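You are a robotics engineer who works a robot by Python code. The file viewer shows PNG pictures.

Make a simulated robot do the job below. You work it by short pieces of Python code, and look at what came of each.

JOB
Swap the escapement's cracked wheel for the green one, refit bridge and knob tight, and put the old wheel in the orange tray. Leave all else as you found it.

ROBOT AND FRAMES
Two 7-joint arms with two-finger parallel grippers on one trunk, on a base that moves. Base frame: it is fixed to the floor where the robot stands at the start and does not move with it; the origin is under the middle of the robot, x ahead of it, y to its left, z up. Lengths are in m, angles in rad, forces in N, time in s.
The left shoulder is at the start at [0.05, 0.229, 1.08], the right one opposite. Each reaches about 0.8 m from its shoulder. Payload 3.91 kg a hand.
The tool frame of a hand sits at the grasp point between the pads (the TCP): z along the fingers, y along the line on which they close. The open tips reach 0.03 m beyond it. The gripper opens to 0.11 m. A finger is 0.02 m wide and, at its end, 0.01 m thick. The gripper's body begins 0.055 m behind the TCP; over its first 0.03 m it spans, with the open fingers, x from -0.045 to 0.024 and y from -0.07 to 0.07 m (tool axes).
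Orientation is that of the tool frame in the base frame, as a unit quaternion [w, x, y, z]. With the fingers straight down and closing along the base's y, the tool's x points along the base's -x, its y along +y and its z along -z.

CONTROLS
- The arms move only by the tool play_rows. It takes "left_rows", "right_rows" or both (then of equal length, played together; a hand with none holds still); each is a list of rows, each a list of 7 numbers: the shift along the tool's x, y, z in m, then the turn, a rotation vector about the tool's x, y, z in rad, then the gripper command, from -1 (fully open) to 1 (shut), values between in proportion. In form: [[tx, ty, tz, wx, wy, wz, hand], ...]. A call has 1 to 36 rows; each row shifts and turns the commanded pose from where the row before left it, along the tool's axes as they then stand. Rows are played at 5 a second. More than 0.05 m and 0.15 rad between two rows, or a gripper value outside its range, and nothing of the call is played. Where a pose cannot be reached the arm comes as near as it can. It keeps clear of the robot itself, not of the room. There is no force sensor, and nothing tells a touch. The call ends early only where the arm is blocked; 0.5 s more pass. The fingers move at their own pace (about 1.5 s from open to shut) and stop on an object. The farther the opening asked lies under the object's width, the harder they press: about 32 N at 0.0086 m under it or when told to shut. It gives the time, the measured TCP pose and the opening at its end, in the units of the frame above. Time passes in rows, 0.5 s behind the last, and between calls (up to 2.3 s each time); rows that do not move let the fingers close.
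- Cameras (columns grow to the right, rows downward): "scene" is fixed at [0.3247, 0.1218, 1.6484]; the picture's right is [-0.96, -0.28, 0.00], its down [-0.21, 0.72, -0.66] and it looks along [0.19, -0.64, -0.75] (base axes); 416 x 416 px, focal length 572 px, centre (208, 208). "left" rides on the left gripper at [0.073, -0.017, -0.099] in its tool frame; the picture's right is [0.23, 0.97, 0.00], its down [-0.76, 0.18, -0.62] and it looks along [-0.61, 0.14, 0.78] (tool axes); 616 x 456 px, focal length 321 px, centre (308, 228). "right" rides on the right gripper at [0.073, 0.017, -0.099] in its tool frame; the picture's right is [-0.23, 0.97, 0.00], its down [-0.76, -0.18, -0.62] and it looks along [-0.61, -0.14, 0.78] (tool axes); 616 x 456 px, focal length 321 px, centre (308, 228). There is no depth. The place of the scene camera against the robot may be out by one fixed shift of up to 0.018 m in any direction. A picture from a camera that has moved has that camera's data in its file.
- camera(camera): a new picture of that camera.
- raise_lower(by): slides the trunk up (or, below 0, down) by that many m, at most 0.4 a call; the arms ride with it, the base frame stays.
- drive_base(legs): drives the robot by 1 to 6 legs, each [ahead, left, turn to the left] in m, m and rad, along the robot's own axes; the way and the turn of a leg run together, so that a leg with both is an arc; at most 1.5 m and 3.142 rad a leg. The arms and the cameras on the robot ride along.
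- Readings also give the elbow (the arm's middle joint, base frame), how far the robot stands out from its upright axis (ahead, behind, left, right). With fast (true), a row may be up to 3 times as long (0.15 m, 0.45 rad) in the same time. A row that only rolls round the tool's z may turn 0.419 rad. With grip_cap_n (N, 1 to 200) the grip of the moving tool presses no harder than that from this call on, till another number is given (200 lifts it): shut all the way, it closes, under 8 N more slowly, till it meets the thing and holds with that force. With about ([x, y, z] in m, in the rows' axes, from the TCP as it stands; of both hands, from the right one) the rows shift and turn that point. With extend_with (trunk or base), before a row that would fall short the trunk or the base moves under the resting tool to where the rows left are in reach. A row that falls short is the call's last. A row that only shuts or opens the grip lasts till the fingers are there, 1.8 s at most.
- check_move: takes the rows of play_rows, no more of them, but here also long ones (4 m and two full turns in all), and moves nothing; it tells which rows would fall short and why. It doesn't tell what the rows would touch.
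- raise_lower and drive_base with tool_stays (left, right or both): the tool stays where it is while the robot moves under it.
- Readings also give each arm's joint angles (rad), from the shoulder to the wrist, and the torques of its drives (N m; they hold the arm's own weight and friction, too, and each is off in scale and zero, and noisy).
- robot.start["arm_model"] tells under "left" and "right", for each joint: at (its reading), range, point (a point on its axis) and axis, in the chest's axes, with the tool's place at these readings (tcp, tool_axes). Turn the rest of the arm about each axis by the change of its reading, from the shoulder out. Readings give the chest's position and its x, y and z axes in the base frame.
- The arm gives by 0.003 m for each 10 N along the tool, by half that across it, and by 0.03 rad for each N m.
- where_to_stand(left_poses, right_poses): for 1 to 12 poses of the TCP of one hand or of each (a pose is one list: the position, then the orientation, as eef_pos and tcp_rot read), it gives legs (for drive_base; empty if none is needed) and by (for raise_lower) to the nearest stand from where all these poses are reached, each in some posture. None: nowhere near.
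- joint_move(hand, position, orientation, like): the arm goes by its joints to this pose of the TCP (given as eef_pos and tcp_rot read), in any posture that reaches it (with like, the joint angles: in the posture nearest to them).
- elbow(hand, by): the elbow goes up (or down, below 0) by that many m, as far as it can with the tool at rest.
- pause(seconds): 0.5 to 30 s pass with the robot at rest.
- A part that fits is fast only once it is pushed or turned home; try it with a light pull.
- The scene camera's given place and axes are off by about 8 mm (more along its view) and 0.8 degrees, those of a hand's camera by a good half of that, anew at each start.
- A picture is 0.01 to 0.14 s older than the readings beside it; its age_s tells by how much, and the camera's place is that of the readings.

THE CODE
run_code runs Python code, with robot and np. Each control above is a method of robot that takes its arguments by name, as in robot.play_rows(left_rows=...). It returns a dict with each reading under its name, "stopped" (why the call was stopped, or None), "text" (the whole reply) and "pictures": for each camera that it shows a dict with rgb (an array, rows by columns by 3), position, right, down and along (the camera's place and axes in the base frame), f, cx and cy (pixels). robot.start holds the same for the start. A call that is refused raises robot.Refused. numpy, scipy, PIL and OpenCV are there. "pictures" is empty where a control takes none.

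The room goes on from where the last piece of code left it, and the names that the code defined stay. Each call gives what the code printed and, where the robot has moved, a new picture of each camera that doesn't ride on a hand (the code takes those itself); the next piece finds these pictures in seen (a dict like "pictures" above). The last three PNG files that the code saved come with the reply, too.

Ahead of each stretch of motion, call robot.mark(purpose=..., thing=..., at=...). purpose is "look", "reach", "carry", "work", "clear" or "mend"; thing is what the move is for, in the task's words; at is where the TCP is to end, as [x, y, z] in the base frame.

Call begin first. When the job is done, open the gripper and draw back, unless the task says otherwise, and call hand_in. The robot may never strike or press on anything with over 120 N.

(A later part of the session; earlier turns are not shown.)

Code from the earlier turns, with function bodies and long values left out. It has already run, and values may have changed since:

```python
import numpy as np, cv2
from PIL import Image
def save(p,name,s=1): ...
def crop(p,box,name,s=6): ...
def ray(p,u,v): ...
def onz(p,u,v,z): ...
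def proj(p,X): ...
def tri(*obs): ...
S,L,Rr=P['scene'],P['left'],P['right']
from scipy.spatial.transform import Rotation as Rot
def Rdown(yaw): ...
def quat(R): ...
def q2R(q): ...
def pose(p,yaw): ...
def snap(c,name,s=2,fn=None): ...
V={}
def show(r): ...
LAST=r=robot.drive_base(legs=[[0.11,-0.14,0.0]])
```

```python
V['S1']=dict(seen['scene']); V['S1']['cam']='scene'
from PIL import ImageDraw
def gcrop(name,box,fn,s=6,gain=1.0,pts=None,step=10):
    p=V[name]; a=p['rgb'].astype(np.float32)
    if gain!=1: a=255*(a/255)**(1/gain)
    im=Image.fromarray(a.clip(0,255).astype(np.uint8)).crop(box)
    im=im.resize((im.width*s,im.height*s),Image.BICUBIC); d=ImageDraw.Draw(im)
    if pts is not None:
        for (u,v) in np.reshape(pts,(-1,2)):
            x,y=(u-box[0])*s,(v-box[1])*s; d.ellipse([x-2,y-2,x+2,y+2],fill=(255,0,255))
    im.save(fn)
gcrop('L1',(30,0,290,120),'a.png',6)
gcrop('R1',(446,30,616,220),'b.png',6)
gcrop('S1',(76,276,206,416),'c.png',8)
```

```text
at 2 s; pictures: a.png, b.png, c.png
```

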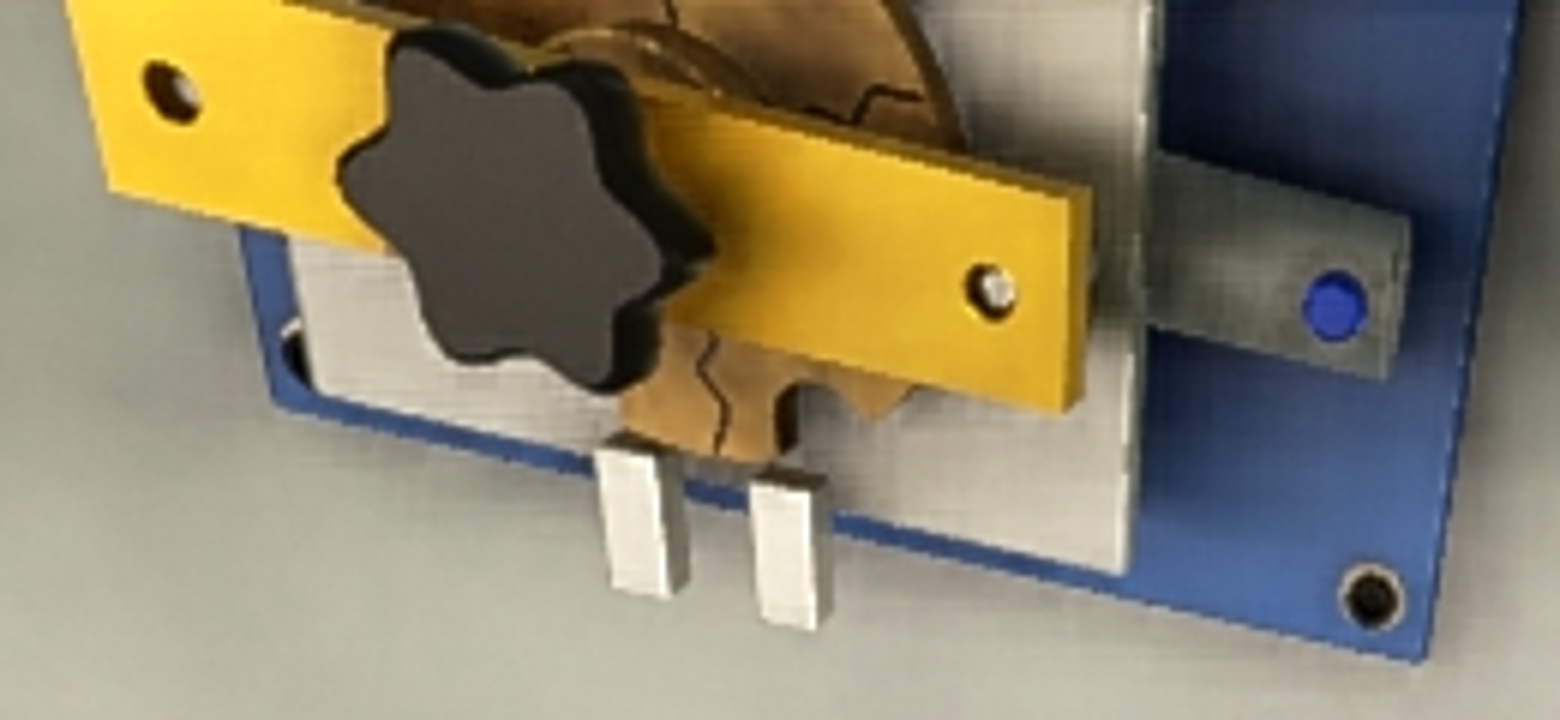

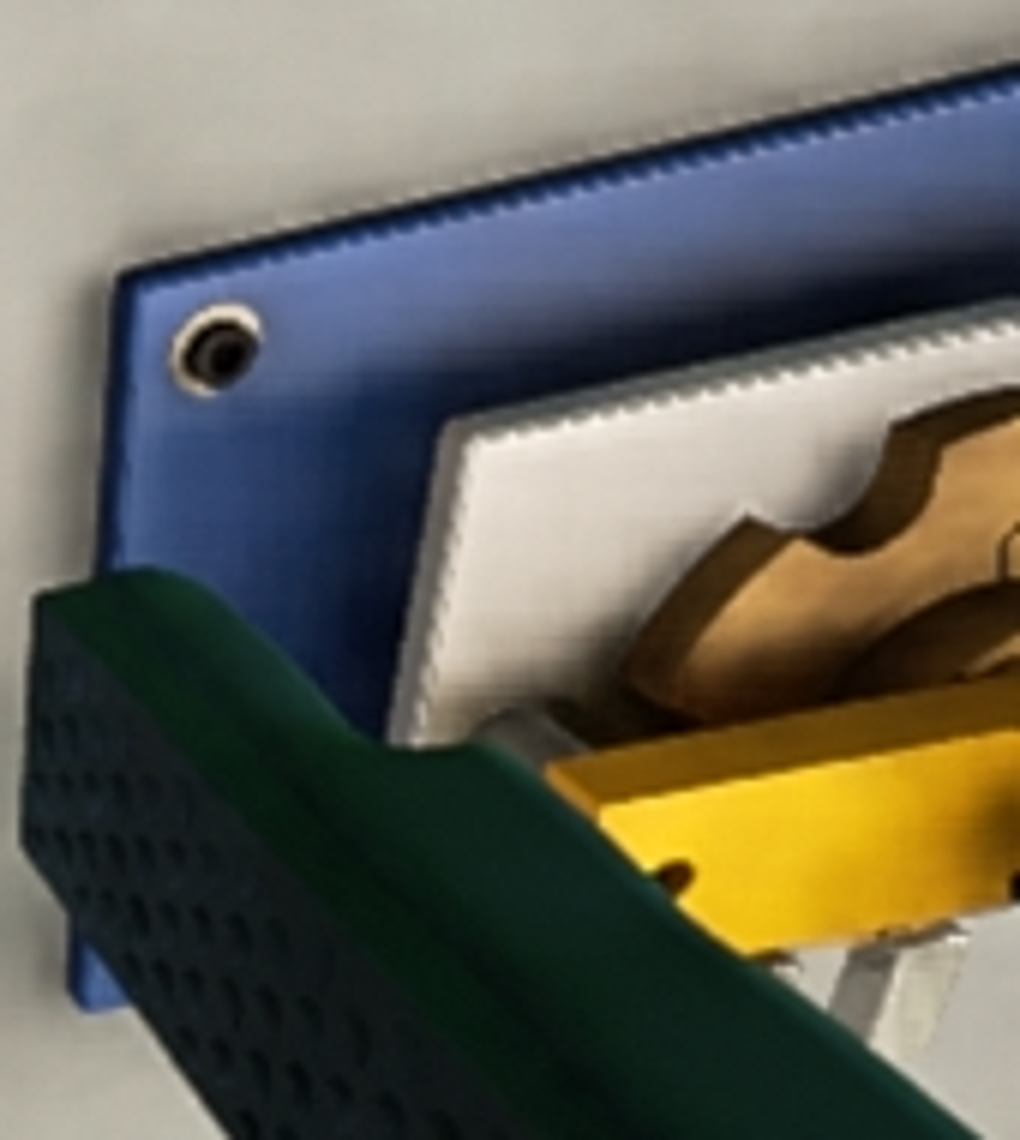

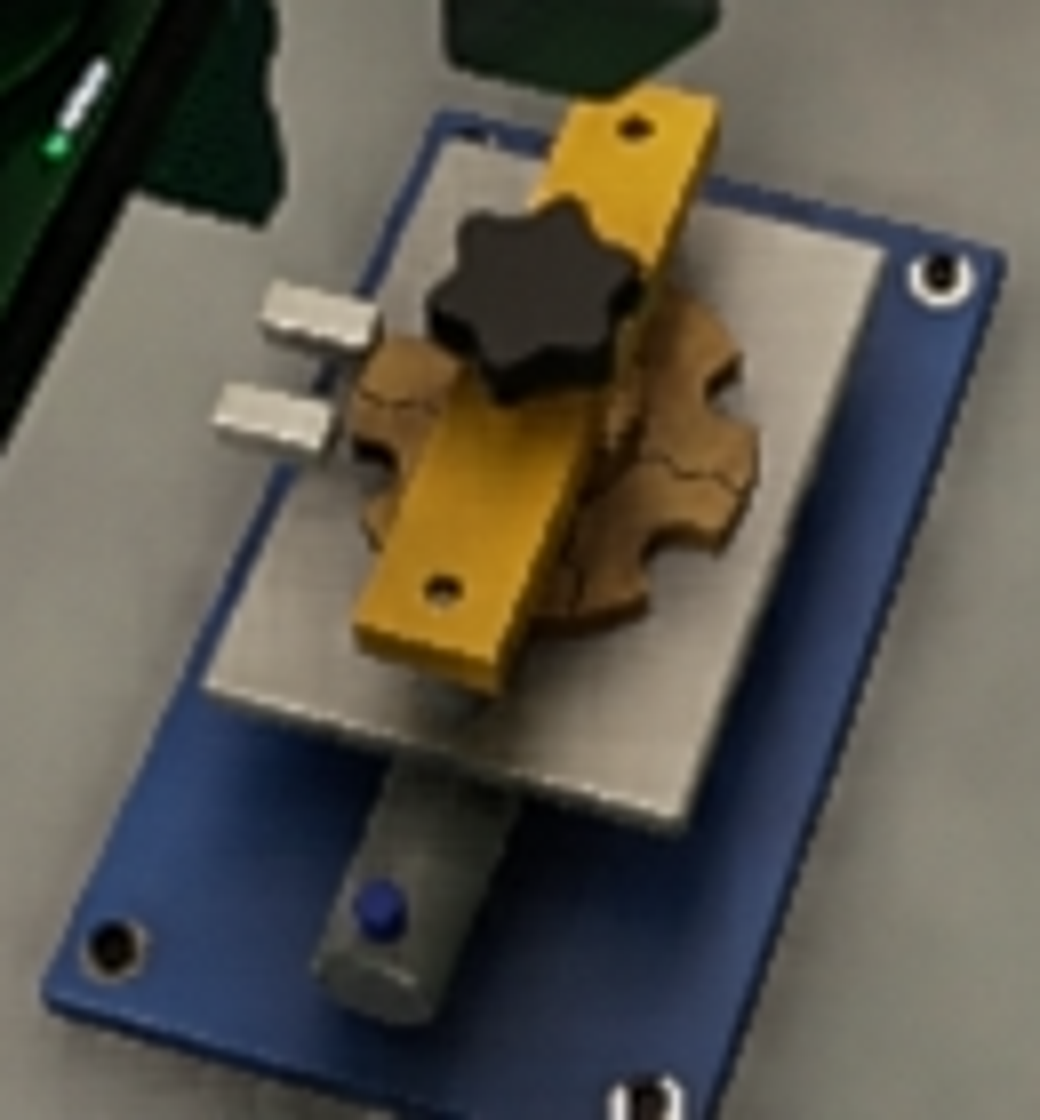

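```python
from scipy.optimize import least_squares
OBS=[]
def add(view,box,s,**pts):
    for k,(x,y) in pts.items(): OBS.append((view,k,box[0]+x/s,box[1]+y/s))
add('L1',(30,0),6,Hm=(171,92),Hp=(990,291),Bfm=(109,189),Bfp=(1063,412),Bnp=(1068,197),Pfp=(1123,573),Sfp=(1372,596),Afp=(1424,660),Afm=(274,405),blue=(1335,309),
    K0=(600,393),K1=(662,255),K2=(560,82),K3=(402,47),K4=(340,178),K5=(455,358),G1=(611,591),G2=(668,598),G3=(759,624),G4=(815,631))
add('R1',(446,30),6,Snm=(217,349),Pnm=(468,437),Hm=(672,878),Bnm=(598,807),Anm=(131,290),Afm=(82,1010))
add('S1',(76,276),8,Hm=(635,127),Hp=(443,589),Bfp=(357,626),Bnp=(497,660),Bnm=(717,96),Pnm=(884,249),Pnp=(683,820),Pfp=(204,682),Pfm=(447,140),Snm=(941,280),Sfp=(114,948),Afp=(42,990),Anm=(1003,251),Afm=(439,110),blue=(379,904),
    G1=(272,283),G2=(259,316),G3=(224,383),G4=(211,417))
add('L0',(0,30),7,Hp=(288,786),Bnp=(345,708),Bfp=(392,888),Pnp=(468,378),Pfp=(597,960),Snp=(866,341),Anp=(945,283),blue=(752,728),G1=(72,993),G2=(116,1000),G3=(226,1020),G4=(272,1028))
add('R0',(310,170),6,Snm=(171,308),Sfm=(247,672),Sfp=(1113,540),Pnm=(290,434),Pnp=(1040,312),Anm=(108,265),Afm=(208,699))
# tray rim corners (free points)
add('R0',(0,0),2,T1=(87,461))
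add('R1',(0,0),2,T1=(194,168),card2=(160,487))
add('S1',(0,0),3,T1=(835,548),card2=(657,395),card1=(217,750))
add('L1',(0,0),2,card1=(116,337))
PAR=dict(cx=0.52,cy=-0.28,yaw=0.0,zA=0.855,zP=0.895,zB=0.93,zK=0.955,aP=0.047,bP=0.06,aB=0.014,bB=0.06,hd=0.048,aS=0.05,ySm=-0.075,ySp=0.1,aA=0.06,yAm=-0.085,yAp=0.11,rK=0.02,thK=0.4,
   blue_y=0.08,blue_z=0.89,xG=0.06,zG=0.91,yG1=0.013,yG2=0.005)
FREE={'T1':[0.4,-0.63,0.88],'card1':[0.72,-0.4,0.85],'card2':[0.56,-0.77,0.85]}
def model(m):
    d={}
    for a,sx in(('n',-1),('f',1)):
        for b,sy in(('m',-1),('p',1)):
            d['P'+a+b]=(sx*m['aP'],sy*m['bP'],m['zP']); d['B'+a+b]=(sx*m['aB'],sy*m['bB'],m['zB'])
            d['S'+a+b]=(sx*m['aS'],m['yS'+b],m['zA']+0.001); d['A'+a+b]=(sx*m['aA'],m['yA'+b],m['zA'])
    d['Hm']=(0,-m['hd'],m['zB']);d['Hp']=(0,m['hd'],m['zB']);d['blue']=(0,m['blue_y'],m['blue_z'])
    for i in range(6): t=m['thK']+i*np.pi/3; d['K%d'%i]=(m['rK']*np.cos(t),m['rK']*np.sin(t),m['zK'])
    d['G1']=(m['xG'],-m['yG1'],m['zG']);d['G2']=(m['xG'],-m['yG2'],m['zG']);d['G3']=(m['xG'],m['yG2'],m['zG']);d['G4']=(m['xG'],m['yG1'],m['zG'])
    d.update(EXTRA(m))
    c,s=np.cos(m['yaw']),np.sin(m['yaw'])
    return {k:np.array([m['cx']+c*v[0]-s*v[1],m['cy']+s*v[0]+c*v[1],v[2]]) for k,v in d.items()}
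EXTRA=lambda m:{}
CAL={c:np.zeros(6) for c in('left','right','scene')}; DV={}
def corr(p,cal=None,dv=None):
    # corrected camera: offset and turn in the camera's own axes; dv: per-view error of the hand pose (world)
    cal=CAL[p['cam']] if cal is None else cal
    M=np.stack([p['right'],p['down'],p['along']],1); U,_,Vt=np.linalg.svd(M); M=U@Vt
    o=np.array(p['position'])+M@cal[:3]; M=M@Rot.from_rotvec(cal[3:]).as_matrix()
    if dv is not None and p['cam']!='scene':
        D=Rot.from_rotvec(dv[3:]).as_matrix(); o=p['tcp']+dv[:3]+D@(o-p['tcp']); M=D@M
    q=dict(p); q.update(position=o,right=M[:,0],down=M[:,1],along=M[:,2]); return q
def C(name): return corr(V[name],None,DV.get(name))
def BA(verbose=True,sig=0.5):
    global PAR,FREE
    keys=list(PAR); fk=list(FREE); views=sorted({o[0] for o in OBS}); hv=[v for v in views if V[v]['cam']!='scene']
    x0=np.r_[[PAR[k] for k in keys],np.ravel([FREE[k] for k in fk]),CAL['left'],CAL['right'],CAL['scene'],np.ravel([DV.get(v,np.zeros(6)) for v in hv])]
    def un(x):
        i=len(keys); m=dict(zip(keys,x[:i])); f={k:x[i+3*j:i+3*j+3] for j,k in enumerate(fk)}; i+=3*len(fk)
        cal={c:x[i+6*j:i+6*j+6] for j,c in enumerate(('left','right','scene'))}; i+=18
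        dv={v:x[i+6*j:i+6*j+6] for j,v in enumerate(hv)}; return m,f,cal,dv
    def res(x):
        m,f,cal,dv=un(x); pts=model(m); pts.update(f)
        cams={v:corr(V[v],cal[V[v]['cam']],dv.get(v)) for v in views}
        r=[(proj(cams[v],pts[k])-(u,w))/(sig*(3 if k[0] in 'T' or k[:4]=='card' else 1)) for v,k,u,w in OBS]
        pr=[cal['left']/([.003]*3+[.006]*3),cal['right']/([.003]*3+[.006]*3),cal['scene']/([.012]*3+[.01]*3)]+[dv[v]/([.0005]*3+[.002]*3) for v in hv]
        return np.r_[np.ravel(r),np.ravel(pr),(x[:len(keys)]-x0[:len(keys)])/0.3]
    s=least_squares(res,x0,loss='soft_l1',f_scale=2.0,x_scale='jac')
    m,f,cal,dv=un(s.x); PAR=m; FREE=f; CAL.update(cal); DV.update(dv)
    sd=np.sqrt(np.diag(np.linalg.pinv(s.jac.T@s.jac)))
    r=s.fun[:2*len(OBS)].reshape(-1,2)*sig
    if verbose:
        print('rms',np.sqrt((r**2).mean()),[(OBS[i][:2],r[i].round(1)) for i in np.argsort(-(r**2).sum(1))[:6]])
        print({k:'%.4f±%.1f'%(m[k],sd[i]*1000) for i,k in enumerate(keys)}); print(f); print(cal)
BA()
```

```text
rms 0.4121465703320111 [(('L1', 'K0'), array([ 0.5, -1.8])), (('L1', 'K5'), array([-1.2, -1.2])), (('L1', 'K4'), array([0. , 1.6])), (('L1', 'K3'), array([-1.2, -0.1])), (('R1', 'Hm'), array([-0.9,  0.5])), (('R0', 'Anm'), array([-0.6,  0.8]))]
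{'cx': '0.5178±2.4', 'cy': '-0.2832±3.0', 'yaw': '-0.0003±3.4', 'zA': '0.8516±2.7', 'zP': '0.8873±2.6', 'zB': '0.9264±2.5', 'zK': '0.9502±2.5', 'aP': '0.0454±0.3', 'bP': '0.0612±0.3', 'aB': '0.0130±0.2', 'bB': '0.0602±0.3', 'hd': '0.0499±0.3', 'aS': '0.0509±0.3', 'ySm': '-0.0786±0.5', 'ySp': '0.0989±0.6', 'aA': '0.0610±0.3', 'yAm': '-0.0894±0.5', 'yAp': '0.1099±0.6', 'rK': '0.0183±0.2', 'thK': '0.5513±10.5', 'blue_y': '0.0903±0.6', 'blue_z': '0.8852±2.7', 'xG': '0.0624±0.4', 'zG': '0.8975±2.7', 'yG1': '0.0150±0.3', 'yG2': '0.0075±0.3'}
{'T1': array([ 0.3867, -0.6521,  0.8878]), 'card1': array([ 0.7069, -0.4184,  0.853 ]), 'card2': array([ 0.5451, -0.8114,  0.8479])}
{'left': array([ 0.0054, -0.0001,  0.0001,  0.0061, -0.0004,  0.0059]), 'right': array([-0.0037,  0.0015,  0.0013,  0.0013, -0.0022, -0.0051]), 'scene': array([ 0.0062, -0.0069,  0.0009,  0.0087,  0.018 , -0.0045])}
at 2 s; pictures: none, as the robot has not moved
```

```python
def top(name,c,z,half=0.05,n=700,gain=1.0,grid=0.01,cam=None):
    # top view: picture up = +x, picture left = +y
    p=cam or C(name); t=(np.arange(n)+0.5)/n*2*half-half
    X=c[0]-t[:,None]+0*t[None,:]; Y=c[1]-t[None,:]+0*t[:,None]
    uv=proj(p,np.stack([X,Y,np.full_like(X,z)],-1))-0.5
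    a=cv2.remap(p['rgb'],uv[...,0].astype(np.float32),uv[...,1].astype(np.float32),cv2.INTER_CUBIC)
    if gain!=1: a=(255*(a/255.)**(1/gain)).astype(np.uint8)
    a=np.ascontiguousarray(a)
    if grid:
        k=int(half/grid)
        for i in range(-k,k+1):
            for j in range(-k,k+1):
                cv2.circle(a,(int(n/2+i*grid/half*n/2),int(n/2+j*grid/half*n/2)),3 if i==j==0 else 1,(255,0,255),-1)
    return a
def sv(fn,*ims): Image.fromarray(np.hstack(ims)).save(fn)
E=np.array([PAR['cx'],PAR['cy']])
sv('a.png',top('L1',E,0.9502,0.03),top('S1',E,0.9502,0.03,gain=1.5))
g=onz(C('L0'),300+532/14,230+565/14,0.866); print(g)
sv('b.png',top('L0',g,0.866),top('L1',g,0.866))
sv('c.png',top('L0',g,0.854),top('L1',g,0.854))
```

```text
[0.6805 0.1101 0.866 ]
at 2 s; pictures: a.png, b.png, c.png
```

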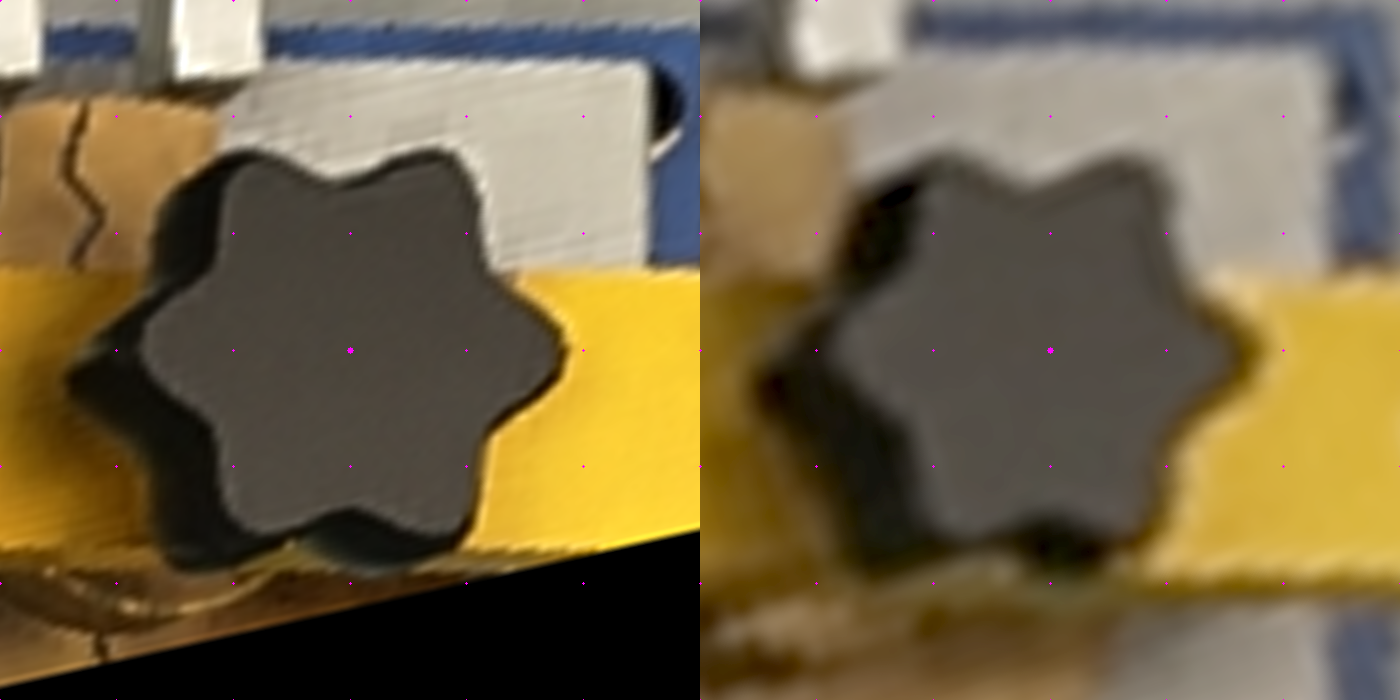

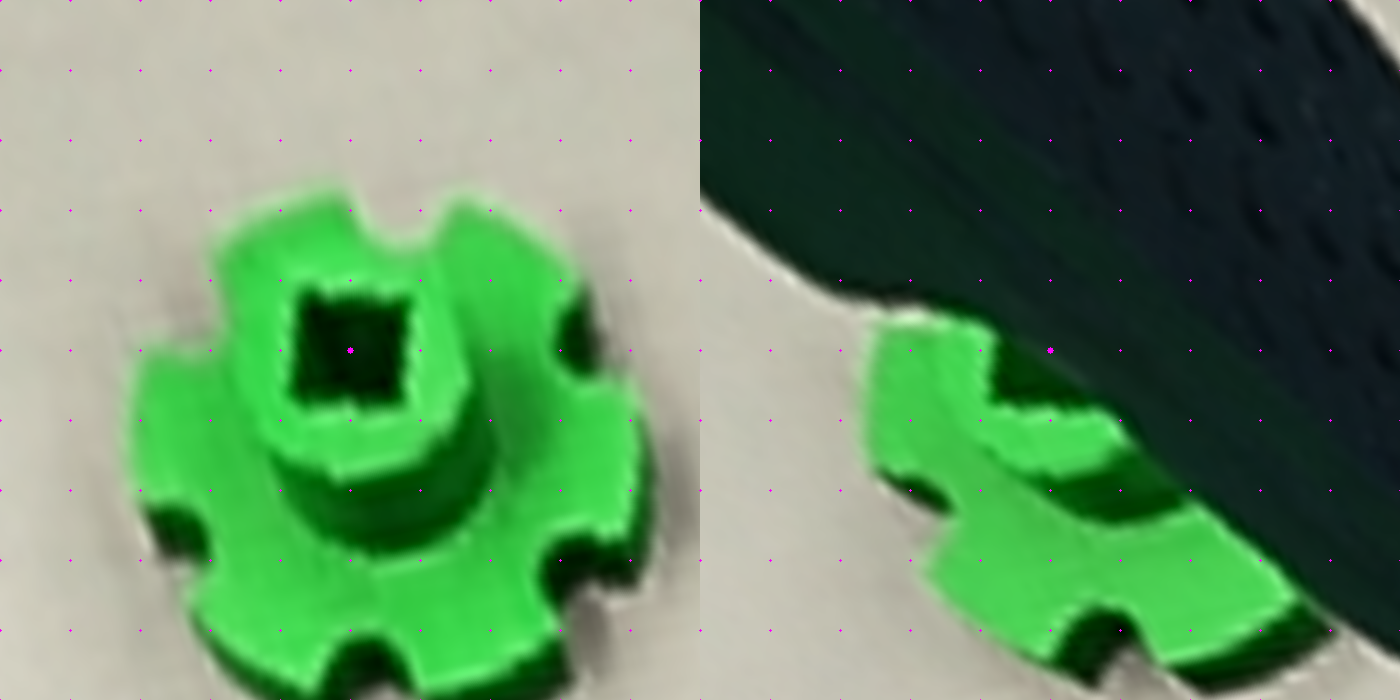

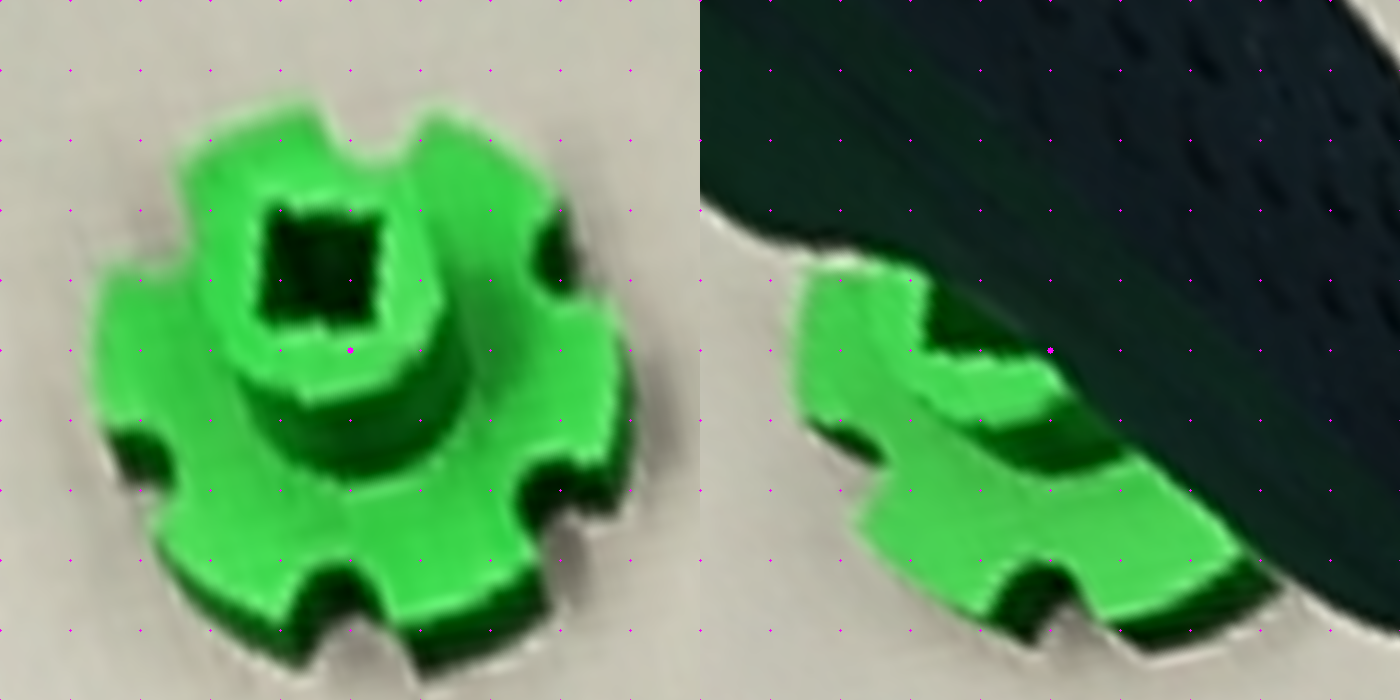

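```python
def g_of(op): return float(np.clip(1-2*op/0.11,-1,1))
CMD={'left':dict(p=np.array([0.5282,-0.1447,1.1170]),yaw=0.0012,g=-1.0),'right':dict(p=np.array([0.4319,-0.4993,1.0392]),yaw=-0.0016,g=-1.0)}
def ease(t,k=0.5): return (1-k)*t+k*(0.5-0.5*np.cos(np.pi*t))
def seg(s,p=None,yaw=None,g=None,n=5,k=0.5):
    p=s['p'] if p is None else np.array(p,float); yaw=s['yaw'] if yaw is None else yaw; g=s['g'] if g is None else g
    return [dict(p=s['p']+(p-s['p'])*ease(i/n,k),yaw=s['yaw']+(yaw-s['yaw'])*ease(i/n,k),g=s['g']+(g-s['g'])*i/n) for i in range(1,n+1)]
def chain(h,*segs):
    s=CMD[h]; out=[]
    for a in segs: out+=seg(s,**a); s=out[-1]
    return out
def rows_of(h,path):
    s=CMD[h]; rows=[]
    for t in path:
        d=Rdown(s['yaw']).T@(t['p']-s['p']); d[np.abs(d)<1e-9]=0
        rows.append([float(x) for x in d]+[0.0,0.0,float(-(t['yaw']-s['yaw'])),float(np.clip(t['g'],-1,1))]); s=t
    return rows
LOG=[]
def go(left=None,right=None,check=False,**kw):
    global LAST
    n=max(len(left or []),len(right or [])); a={}
    for h,pa in(('left',left),('right',right)):
        if pa: a[h+'_rows']=rows_of(h,pa+[pa[-1]]*(n-len(pa)))
    if check: r=robot.check_move(**a); print(r['text']); return r
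    LAST=r=robot.play_rows(**a,**kw)
    for h,pa in(('left',left),('right',right)):
        if pa: CMD[h]=dict(pa[-1])
    print('t',r['time'],'stopped',r['stopped'])
    if r['stopped']: print(r['text'])
    for h,pa in(('left',left),('right',right)):
        R=q2R(r[h+'_tcp_rot']); e=Rot.from_matrix(R@Rdown(CMD[h]['yaw']).T).as_rotvec(); dp=np.array(r[h+'_eef_pos'])-CMD[h]['p']
        LOG.append((h,r['time'],CMD[h]['p'].copy(),CMD[h]['yaw'],dp,e))
        if pa: print(h,np.array(r[h+'_eef_pos']),'cmd yaw %.3f'%CMD[h]['yaw'],'err mm',(dp*1000).round(1),'rot',e.round(4),'open',r[h+'_opening'],'\n   q',r[h+'_joint angles'],'tq',r[h+'_joint torques'],'elb',r[h+'_elbow'],'chest',r['chest position'][2])
    return r
Y0=np.radians(-269.5)
pl=chain('left',dict(p=(0.675,0.105,0.97),yaw=np.radians(87),g=g_of(0.062),n=16))
pr=chain('right',dict(p=(0.518,-0.283,1.015),yaw=Y0,g=g_of(0.062),n=35,k=0.15))
# keep the left hand high until it has left the escapement
for i,t in enumerate(pl): t['p'][2]=1.117+(0.97-1.117)*ease(max(0,(i+1-3)/13),1)
print(np.abs(np.array(rows_of('right',pr))).max(0),np.abs(np.array(rows_of('left',pl))).max(0))
go(pl,pr,check=True);
```

```text
[0.0072 0.0068 0.0008 0.     0.     0.1458 0.9751] [0.0224 0.0135 0.0177 0.     0.     0.1214 0.9455]
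every row is in reach
at 2 s; pictures: scene
```

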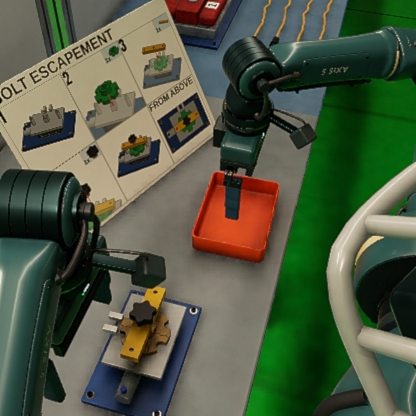

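```python
robot.mark(purpose='reach',thing='knob (right hand), green wheel (left hand)',at=[0.518,-0.283,1.015])
go(pl,pr)
snap('left','L2');snap('right','R2');
```

```text
t 9.8 stopped None
left [0.6758 0.1038 0.97  ] cmd yaw 1.518 err mm [ 0.8 -1.2  0. ] rot [-0.0028  0.0001 -0.0042] open 0.0622 
   q [1.862, 0.63, -1.81, 1.246, -1.326, 1.585, -1.035] tq [20.25, -0.71, 7.58, -1.02, 0.1, 0.09, -0.01] elb [0.4165, 0.2565, 1.1511] chest 1.081
right [ 0.5189 -0.2824  1.0138] cmd yaw -4.704 err mm [ 0.9  0.6 -1.2] rot [-0.0042  0.0014 -0.0059] open 0.0621 
   q [-0.756, 2.562, 0.974, 1.899, -0.956, 1.325, 2.599] tq [10.36, 1.46, 4.62, -3.96, 0.08, 0.07, 0.0] elb [0.3518, -0.5229, 1.2694] chest 1.081
at 10 s; pictures: scene, L2.png, R2.png
```

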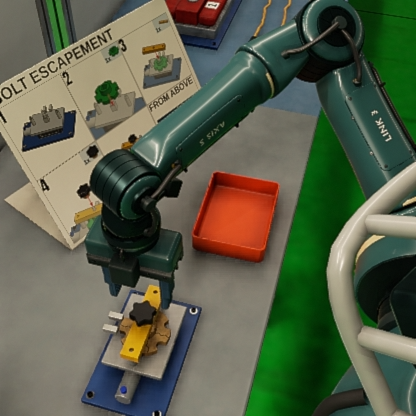

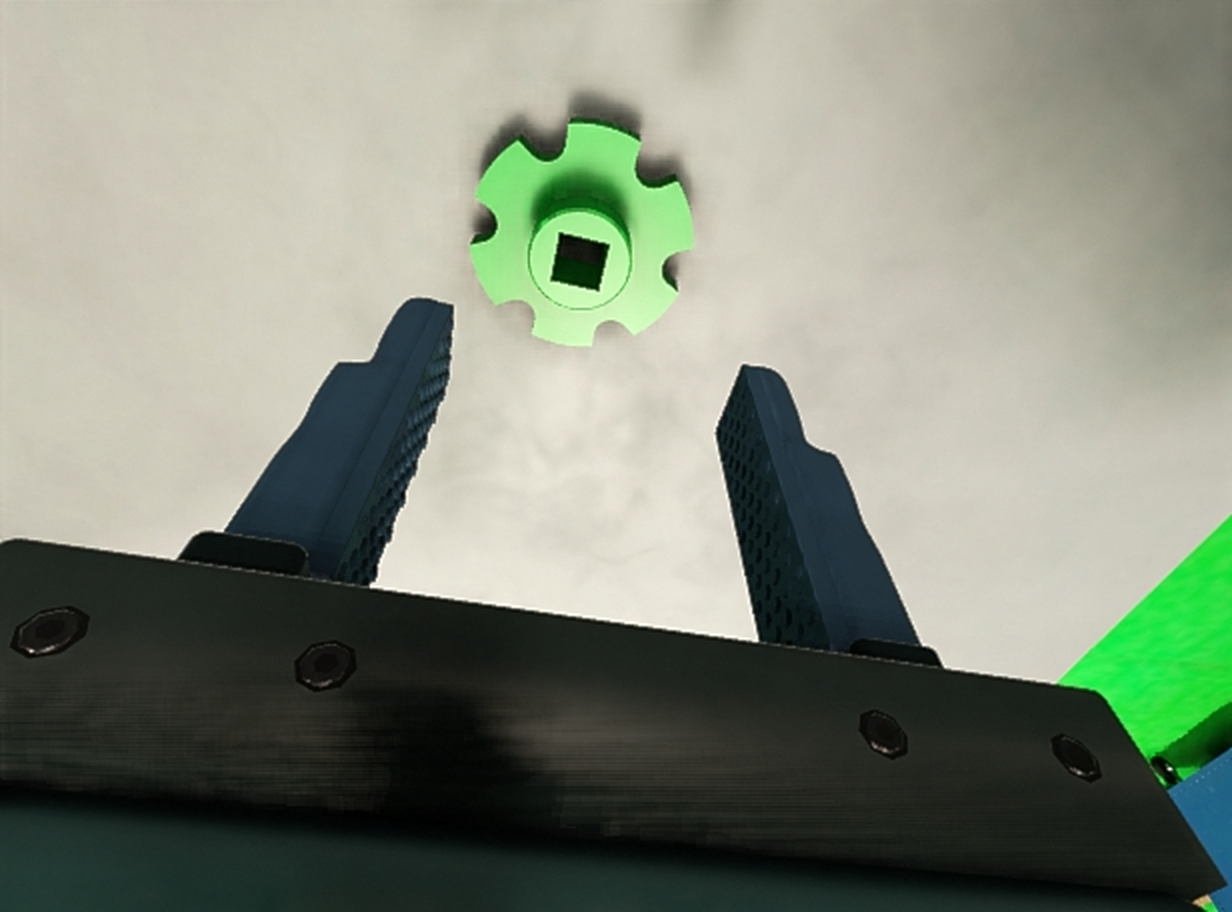

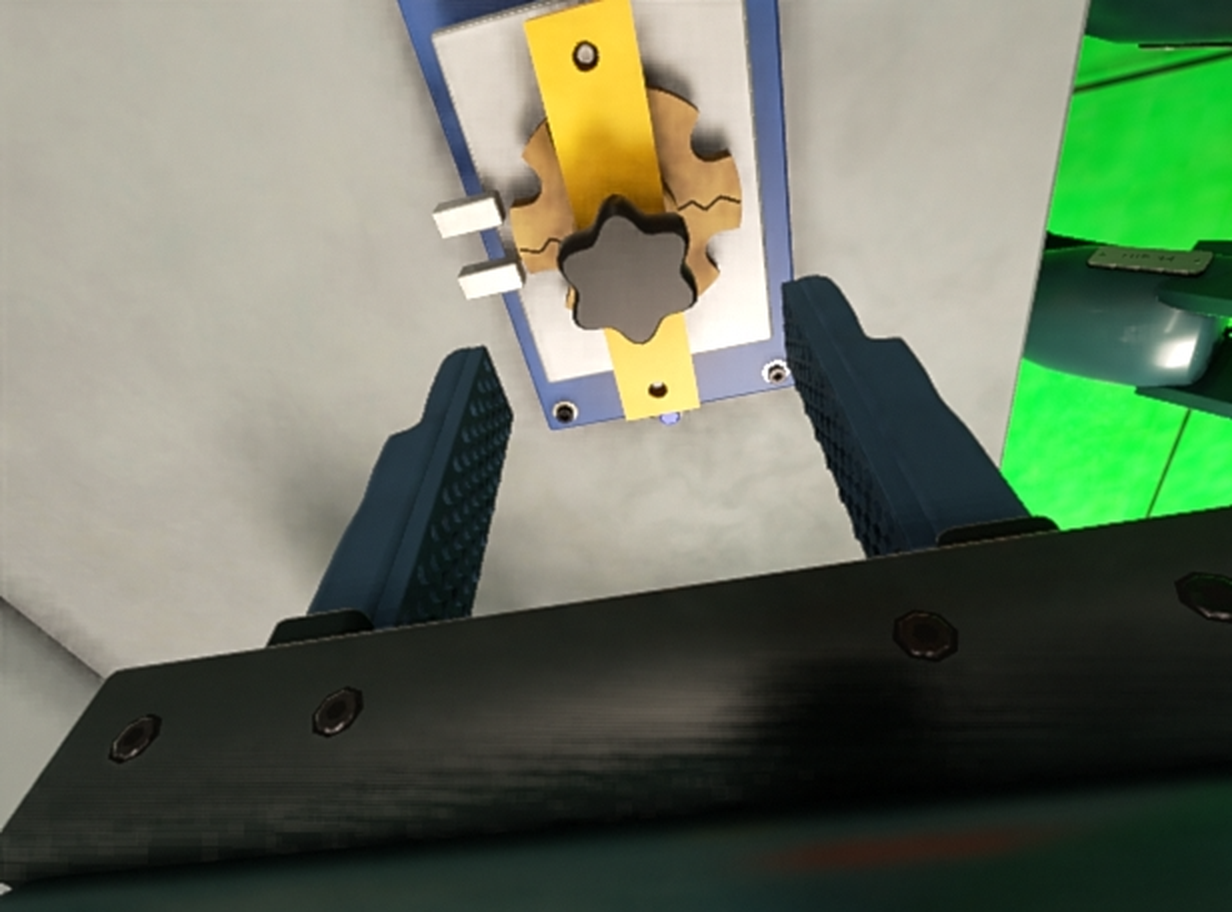

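```python
gcrop('R2',(195,0,425,230),'a.png',6)
gcrop('L2',(190,40,400,230),'b.png',6)
```

```text
at 10 s; pictures: a.png, b.png
```

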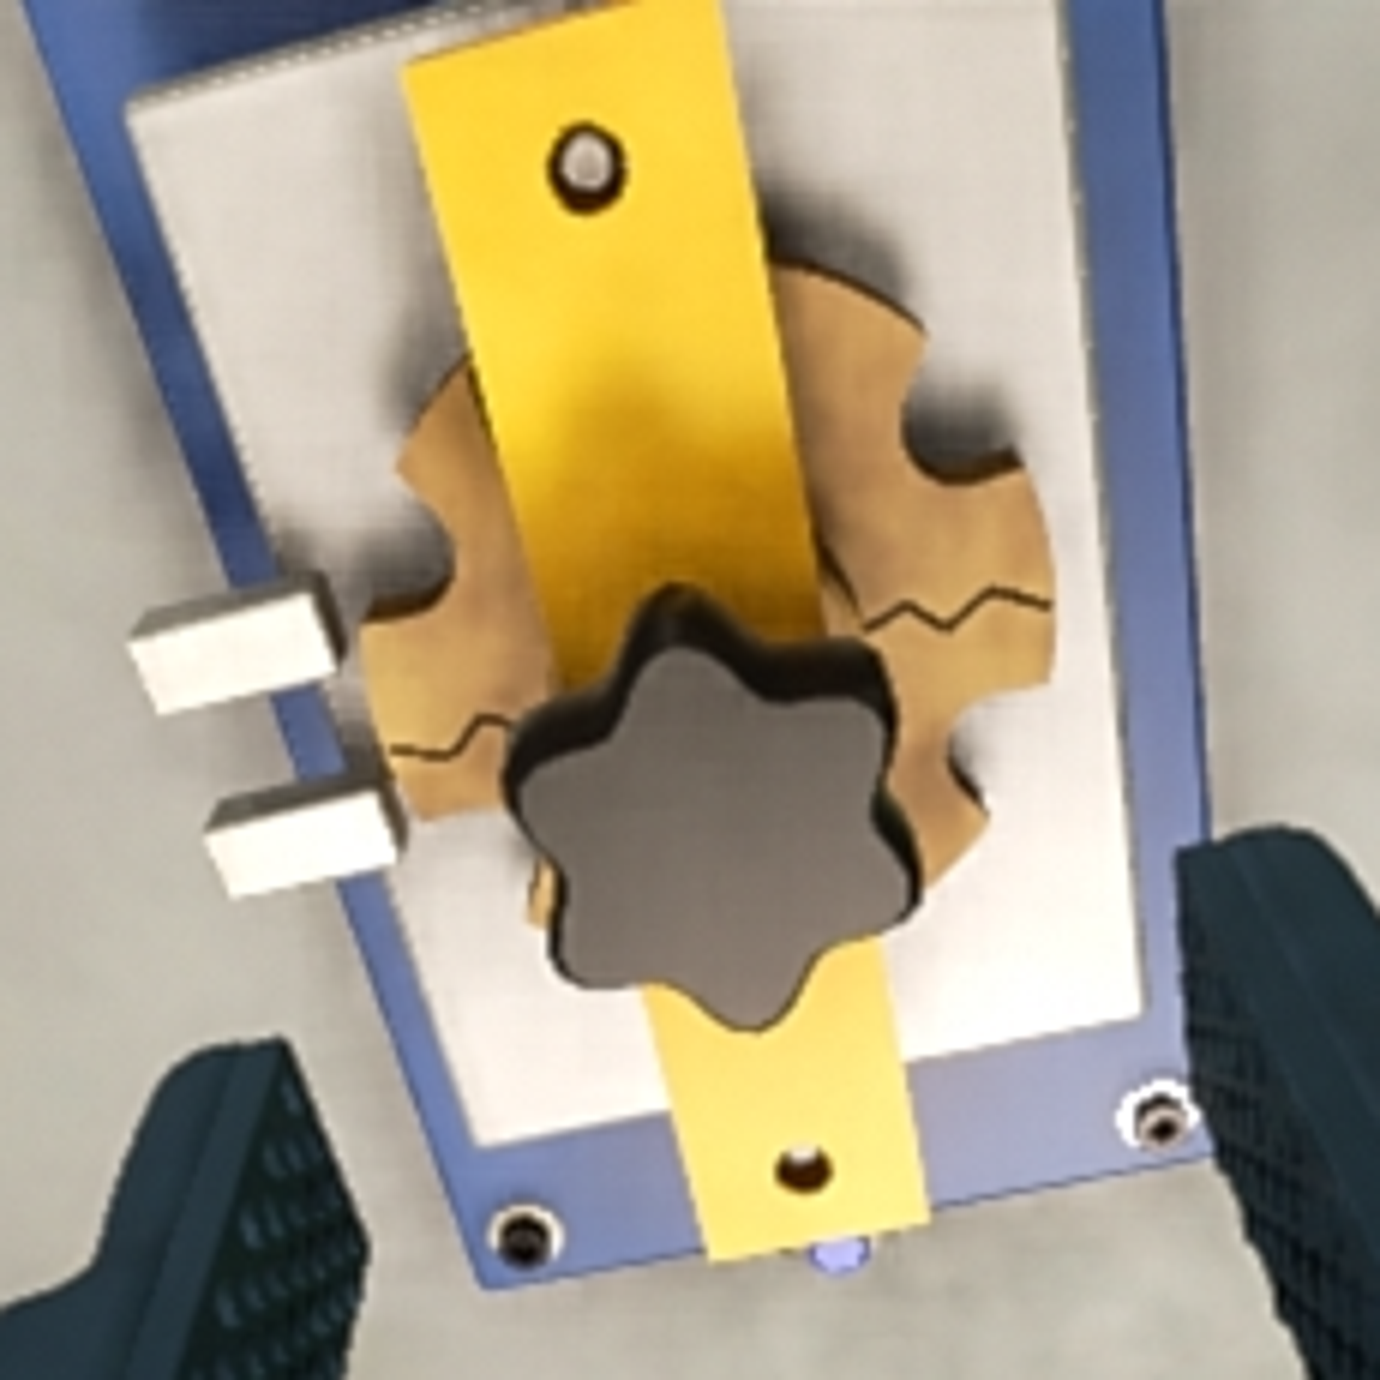

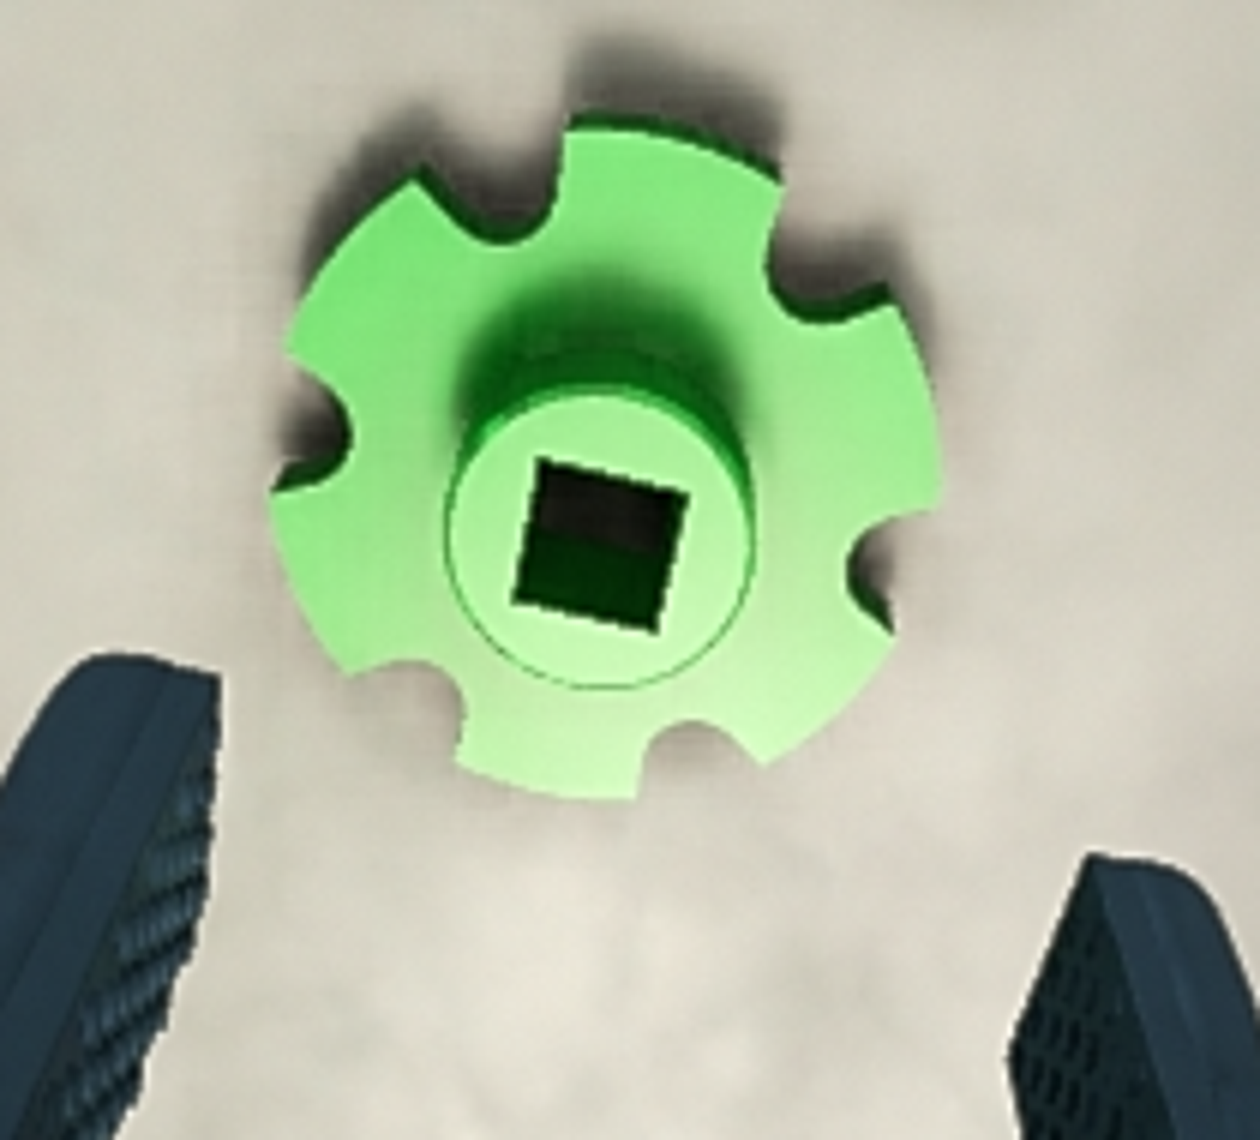

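```python
add('R2',(195,0),6,Hm=(587,167),Hp=(804,1169),Bfm=(402,70),Bfp=(710,1261),Bnp=(930,1222),Pfm=(128,118),Pfp=(478,1148),Pnp=(1143,1015),Sfp=(526,1238),Snp=(1157,1116),Afp=(481,1289),
    G1=(127,641),G2=(158,715),G3=(203,837),G4=(232,898),K0=(572,978),K1=(752,1030),K2=(910,900),K3=(868,710),K4=(683,643),K5=(519,780),
    O5a=(396,467),O5b=(360,625),O0a=(420,822),O2a=(990,818),O2b=(1048,683),O3a=(1027,468),O3b=(928,335))
OBS[:]=[o for o in OBS if not(o[0]=='L1' and o[1][0]=='K')]
add('L1',(30,0),6,K0=(606,385),K1=(663,252),K2=(563,85),K3=(398,50),K4=(343,183),K5=(452,355),O0a=(775,462),O0b=(877,422))
add('L2',(190,40),6,W0a=(287,352),W0b=(273,494),W1a=(348,676),W1b=(455,763),W2a=(637,798),W2b=(764,767),W3a=(894,637),W3b=(941,508),W4a=(893,306),W4b=(784,187),W5a=(565,131),W5b=(414,180),
    Q0=(511,602),Q1=(658,635),Q2=(690,493),Q3=(537,456))
add('L0',(300,230),14,W3b=(575,228),W3a=(718,252),W4a=(365,248),W4b=(243,335),Q0=(572,628),Q1=(625,525),Q2=(490,505),Q3=(440,600),W0a=(350,672),W0b=(487,700),W1a=(660,675),W1b=(790,600))
add('R0',(310,170),6,O3a=(606,464),O3b=(517,518),O2b=(745,444),O2a=(828,466))
add('R1',(446,30),6,O3a=(943,447),O3b=(793,540))
PAR.update(gx=0.6803,gy=0.110,gth=-0.05,zD=0.854,hH=0.012,rW=0.038,al=0.2,sq=0.008,oth=0.5236,zO=0.897,fw=0.01,fz=0.03,fy=0.0)
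def wheel_pts(m,c,th,z,pre='W',q='Q'):
    d={}
    for i in range(6):
        for n,s in(('a',-1),('b',1)):
            t=th+i*np.pi/3+s*m['al']; d[pre+'%d%s'%(i,n)]=np.array([c[0]+m['rW']*np.cos(t),c[1]+m['rW']*np.sin(t),z])
    for i in range(4):
        t=th+np.pi/4+i*np.pi/2; d[q+'%d'%i]=np.array([c[0]+m['sq']*2**.5*np.cos(t),c[1]+m['sq']*2**.5*np.sin(t),z+m['hH']])
    return d
EXTRA=lambda m:wheel_pts(m,(0,0),m['oth'],m['zO'],'O','OQ')
_model=model
def model(m):
    d=_model(m); d.update(wheel_pts(m,(m['gx'],m['gy']),m['gth'],m['zD'])); return d
FOBS=[('R2',1,-1,195+283/6,1038/6),('R2',-1,-1,195+370/6,1252/6),('R2',1,1,195+1177/6,850/6),('L2',1,-1,190+221/6,40+676/6),('L2',1,1,190+1090/6,40+853/6),('L2',-1,1,190+1007/6,40+1052/6),
 ('L0',1,-1,335/2,281/2),('L0',-1,-1,338/2,358/2),('L0',1,1,842/2,386/2),('L0',-1,1,808/2,449/2),('R0',1,-1,383/2,367/2),('R0',-1,-1,419/2,432/2),('R0',1,1,903/2,260/2),('R0',-1,1,899/2,343/2)]
def BA(verbose=True,sig=0.4):
    global PAR,FREE
    keys=list(PAR); fk=list(FREE); views=sorted({o[0] for o in OBS}); hv=[v for v in views if V[v]['cam']!='scene']
    x0=np.r_[[PAR[k] for k in keys],np.ravel([FREE[k] for k in fk]),CAL['left'],CAL['right'],CAL['scene'],np.ravel([DV.get(v,np.zeros(6)) for v in hv])]
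    def un(x):
        i=len(keys); m=dict(zip(keys,x[:i])); f={k:x[i+3*j:i+3*j+3] for j,k in enumerate(fk)}; i+=3*len(fk)
        cal={c:x[i+6*j:i+6*j+6] for j,c in enumerate(('left','right','scene'))}; i+=18
        dv={v:x[i+6*j:i+6*j+6] for j,v in enumerate(hv)}; return m,f,cal,dv
    def res(x):
        m,f,cal,dv=un(x); pts=model(m); pts.update(f)
        cams={v:corr(V[v],cal[V[v]['cam']],dv.get(v)) for v in views}
        r=[(proj(cams[v],pts[k])-(u,w))/(sig*(3 if k[0] in 'TK' or k[:4]=='card' else 1)) for v,k,u,w in OBS]
        for v,sx,sy,u,w in FOBS:
            p=V[v]; r.append((proj(corr(p,cal[p['cam']]),p['tcp']+p['R']@np.array([sx*m['fw'],sy*(p['open']/2+m['fy']),m['fz']]))-(u,w))/0.7)
        pr=[cal['left']/([.003]*3+[.006]*3),cal['right']/([.003]*3+[.006]*3),cal['scene']/([.012]*3+[.01]*3)]+[dv[v]/([.0005]*3+[.0015]*3) for v in hv]
        return np.r_[np.ravel(r),np.ravel(pr),(x[:len(keys)]-x0[:len(keys)])/0.3,(m['fz']-0.03)/0.003,m['fy']/0.0007]
    s=least_squares(res,x0,loss='soft_l1',f_scale=2.0,x_scale='jac')
    m,f,cal,dv=un(s.x); PAR=m; FREE=f; CAL.update(cal); DV.update(dv)
    sd=np.sqrt(np.diag(np.linalg.pinv(s.jac.T@s.jac)))
    r=s.fun[:2*len(OBS)].reshape(-1,2)*sig
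    if verbose:
        print('rms',np.sqrt((r**2).mean()),[(OBS[i][:2],r[i].round(1)) for i in np.argsort(-(r**2).sum(1))[:6]])
        print('fingers',(s.fun[2*len(OBS):2*len(OBS)+2*len(FOBS)]*0.7).round(1))
        print({k:'%.4f±%.1f'%(m[k],sd[i]*1000) for i,k in enumerate(keys)}); print(f); print(cal)
        print({v:(dv[v]*1000).round(1).tolist() for v in hv[-8:]})
BA()
```

```text
rms 0.34314246385218317 [(('L0', 'G1'), array([-1.2, -0.4])), (('R1', 'Hm'), array([-1. ,  0.7])), (('R2', 'Pfm'), array([ 0.1, -1.2])), (('R0', 'Anm'), array([-0.7,  0.8])), (('R2', 'Afp'), array([0.8, 0.6])), (('L0', 'W1a'), array([ 1. , -0.2]))]
fingers [ 1.5  0.2  0.5 -1.  -1.   1.6 -1.1 -0.2  0.1  0.4  0.3  0.8  0.1 -0.6
  0.2  0.6 -0.  -0.8  0.2 -0.4 -0.2 -0.3 -0.9  0.6  0.1 -0.3 -0.1 -0.3]
{'cx': '0.5194±0.4', 'cy': '-0.2845±0.4', 'yaw': '0.0029±1.5', 'zA': '0.8502±2.1', 'zP': '0.8861±2.1', 'zB': '0.9251±2.0', 'zK': '0.9489±2.1', 'aP': '0.0454±0.1', 'bP': '0.0611±0.2', 'aB': '0.0130±0.1', 'bB': '0.0602±0.1', 'hd': '0.0501±0.2', 'aS': '0.0511±0.2', 'ySm': '-0.0786±0.3', 'ySp': '0.0991±0.3', 'aA': '0.0611±0.2', 'yAm': '-0.0894±0.3', 'yAp': '0.1096±0.4', 'rK': '0.0182±0.2', 'thK': '0.5331±12.5', 'blue_y': '0.0903±0.4', 'blue_z': '0.8839±2.2', 'xG': '0.0622±0.2', 'zG': '0.8966±2.1', 'yG1': '0.0153±0.2', 'yG2': '0.0074±0.2', 'gx': '0.6813±0.5', 'gy': '0.1098±0.6', 'gth': '-0.0655±2.9', 'zD': '0.8498±2.1', 'hH': '0.0144±0.3', 'rW': '0.0382±0.1', 'al': '0.2207±1.5', 'sq': '0.0082±0.1', 'oth': '0.5231±2.6', 'zO': '0.8967±2.0', 'fw': '0.0095±0.1', 'fz': '0.0277±2.0', 'fy': '0.0010±0.3'}
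{'T1': array([ 0.3897, -0.6543,  0.8853]), 'card1': array([ 0.7082, -0.4184,  0.853 ]), 'card2': array([ 0.5477, -0.811 ,  0.8468])}
{'left': array([ 0.0039, -0.0006,  0.0012,  0.0062,  0.0007,  0.0033]), 'right': array([-0.0061,  0.0031,  0.0044,  0.0038,  0.0027, -0.0058]), 'scene': array([ 0.0062, -0.0075,  0.0034,  0.0086,  0.0163, -0.0062])}
{'L0': [-0.1, 0.0, 0.1, -0.3, 0.4, -0.3], 'L1': [0.6, 0.3, -0.2, 0.8, -0.3, 0.0], 'L2': [-0.0, 0.0, -0.0, -0.2, -0.3, -0.2], 'R0': [0.2, -0.3, 0.2, -1.3, -0.6, 0.3], 'R1': [-0.1, 0.1, 0.0, -0.0, -0.0, 0.6], 'R2': [-0.4, -0.1, -0.0, -0.9, 1.7, -0.4]}
at 10 s; pictures: none, as the robot has not moved
```

```python
robot.mark(purpose='reach',thing='knob',at=[0.519,-0.2848,0.9615])
pr=chain('right',dict(p=(0.519,-0.2848,0.9615),g=g_of(0.048),n=7,k=1))
pr+=[dict(pr[-1],g=1.0)]
go(None,pr)
snap('right','R3');
```

```text
t 12.6 stopped None
right [ 0.5191 -0.285   0.9625] cmd yaw -4.704 err mm [ 0.1 -0.2  1. ] rot [ 0.      0.     -0.0031] open 0.0335 
   q [-0.833, 2.566, 0.908, 1.958, -1.052, 1.196, 2.639] tq [10.88, 0.77, 4.32, -2.02, 0.47, 0.48, 0.0] elb [0.369, -0.5251, 1.2521] chest 1.0819
at 13 s; pictures: scene, R3.png
```

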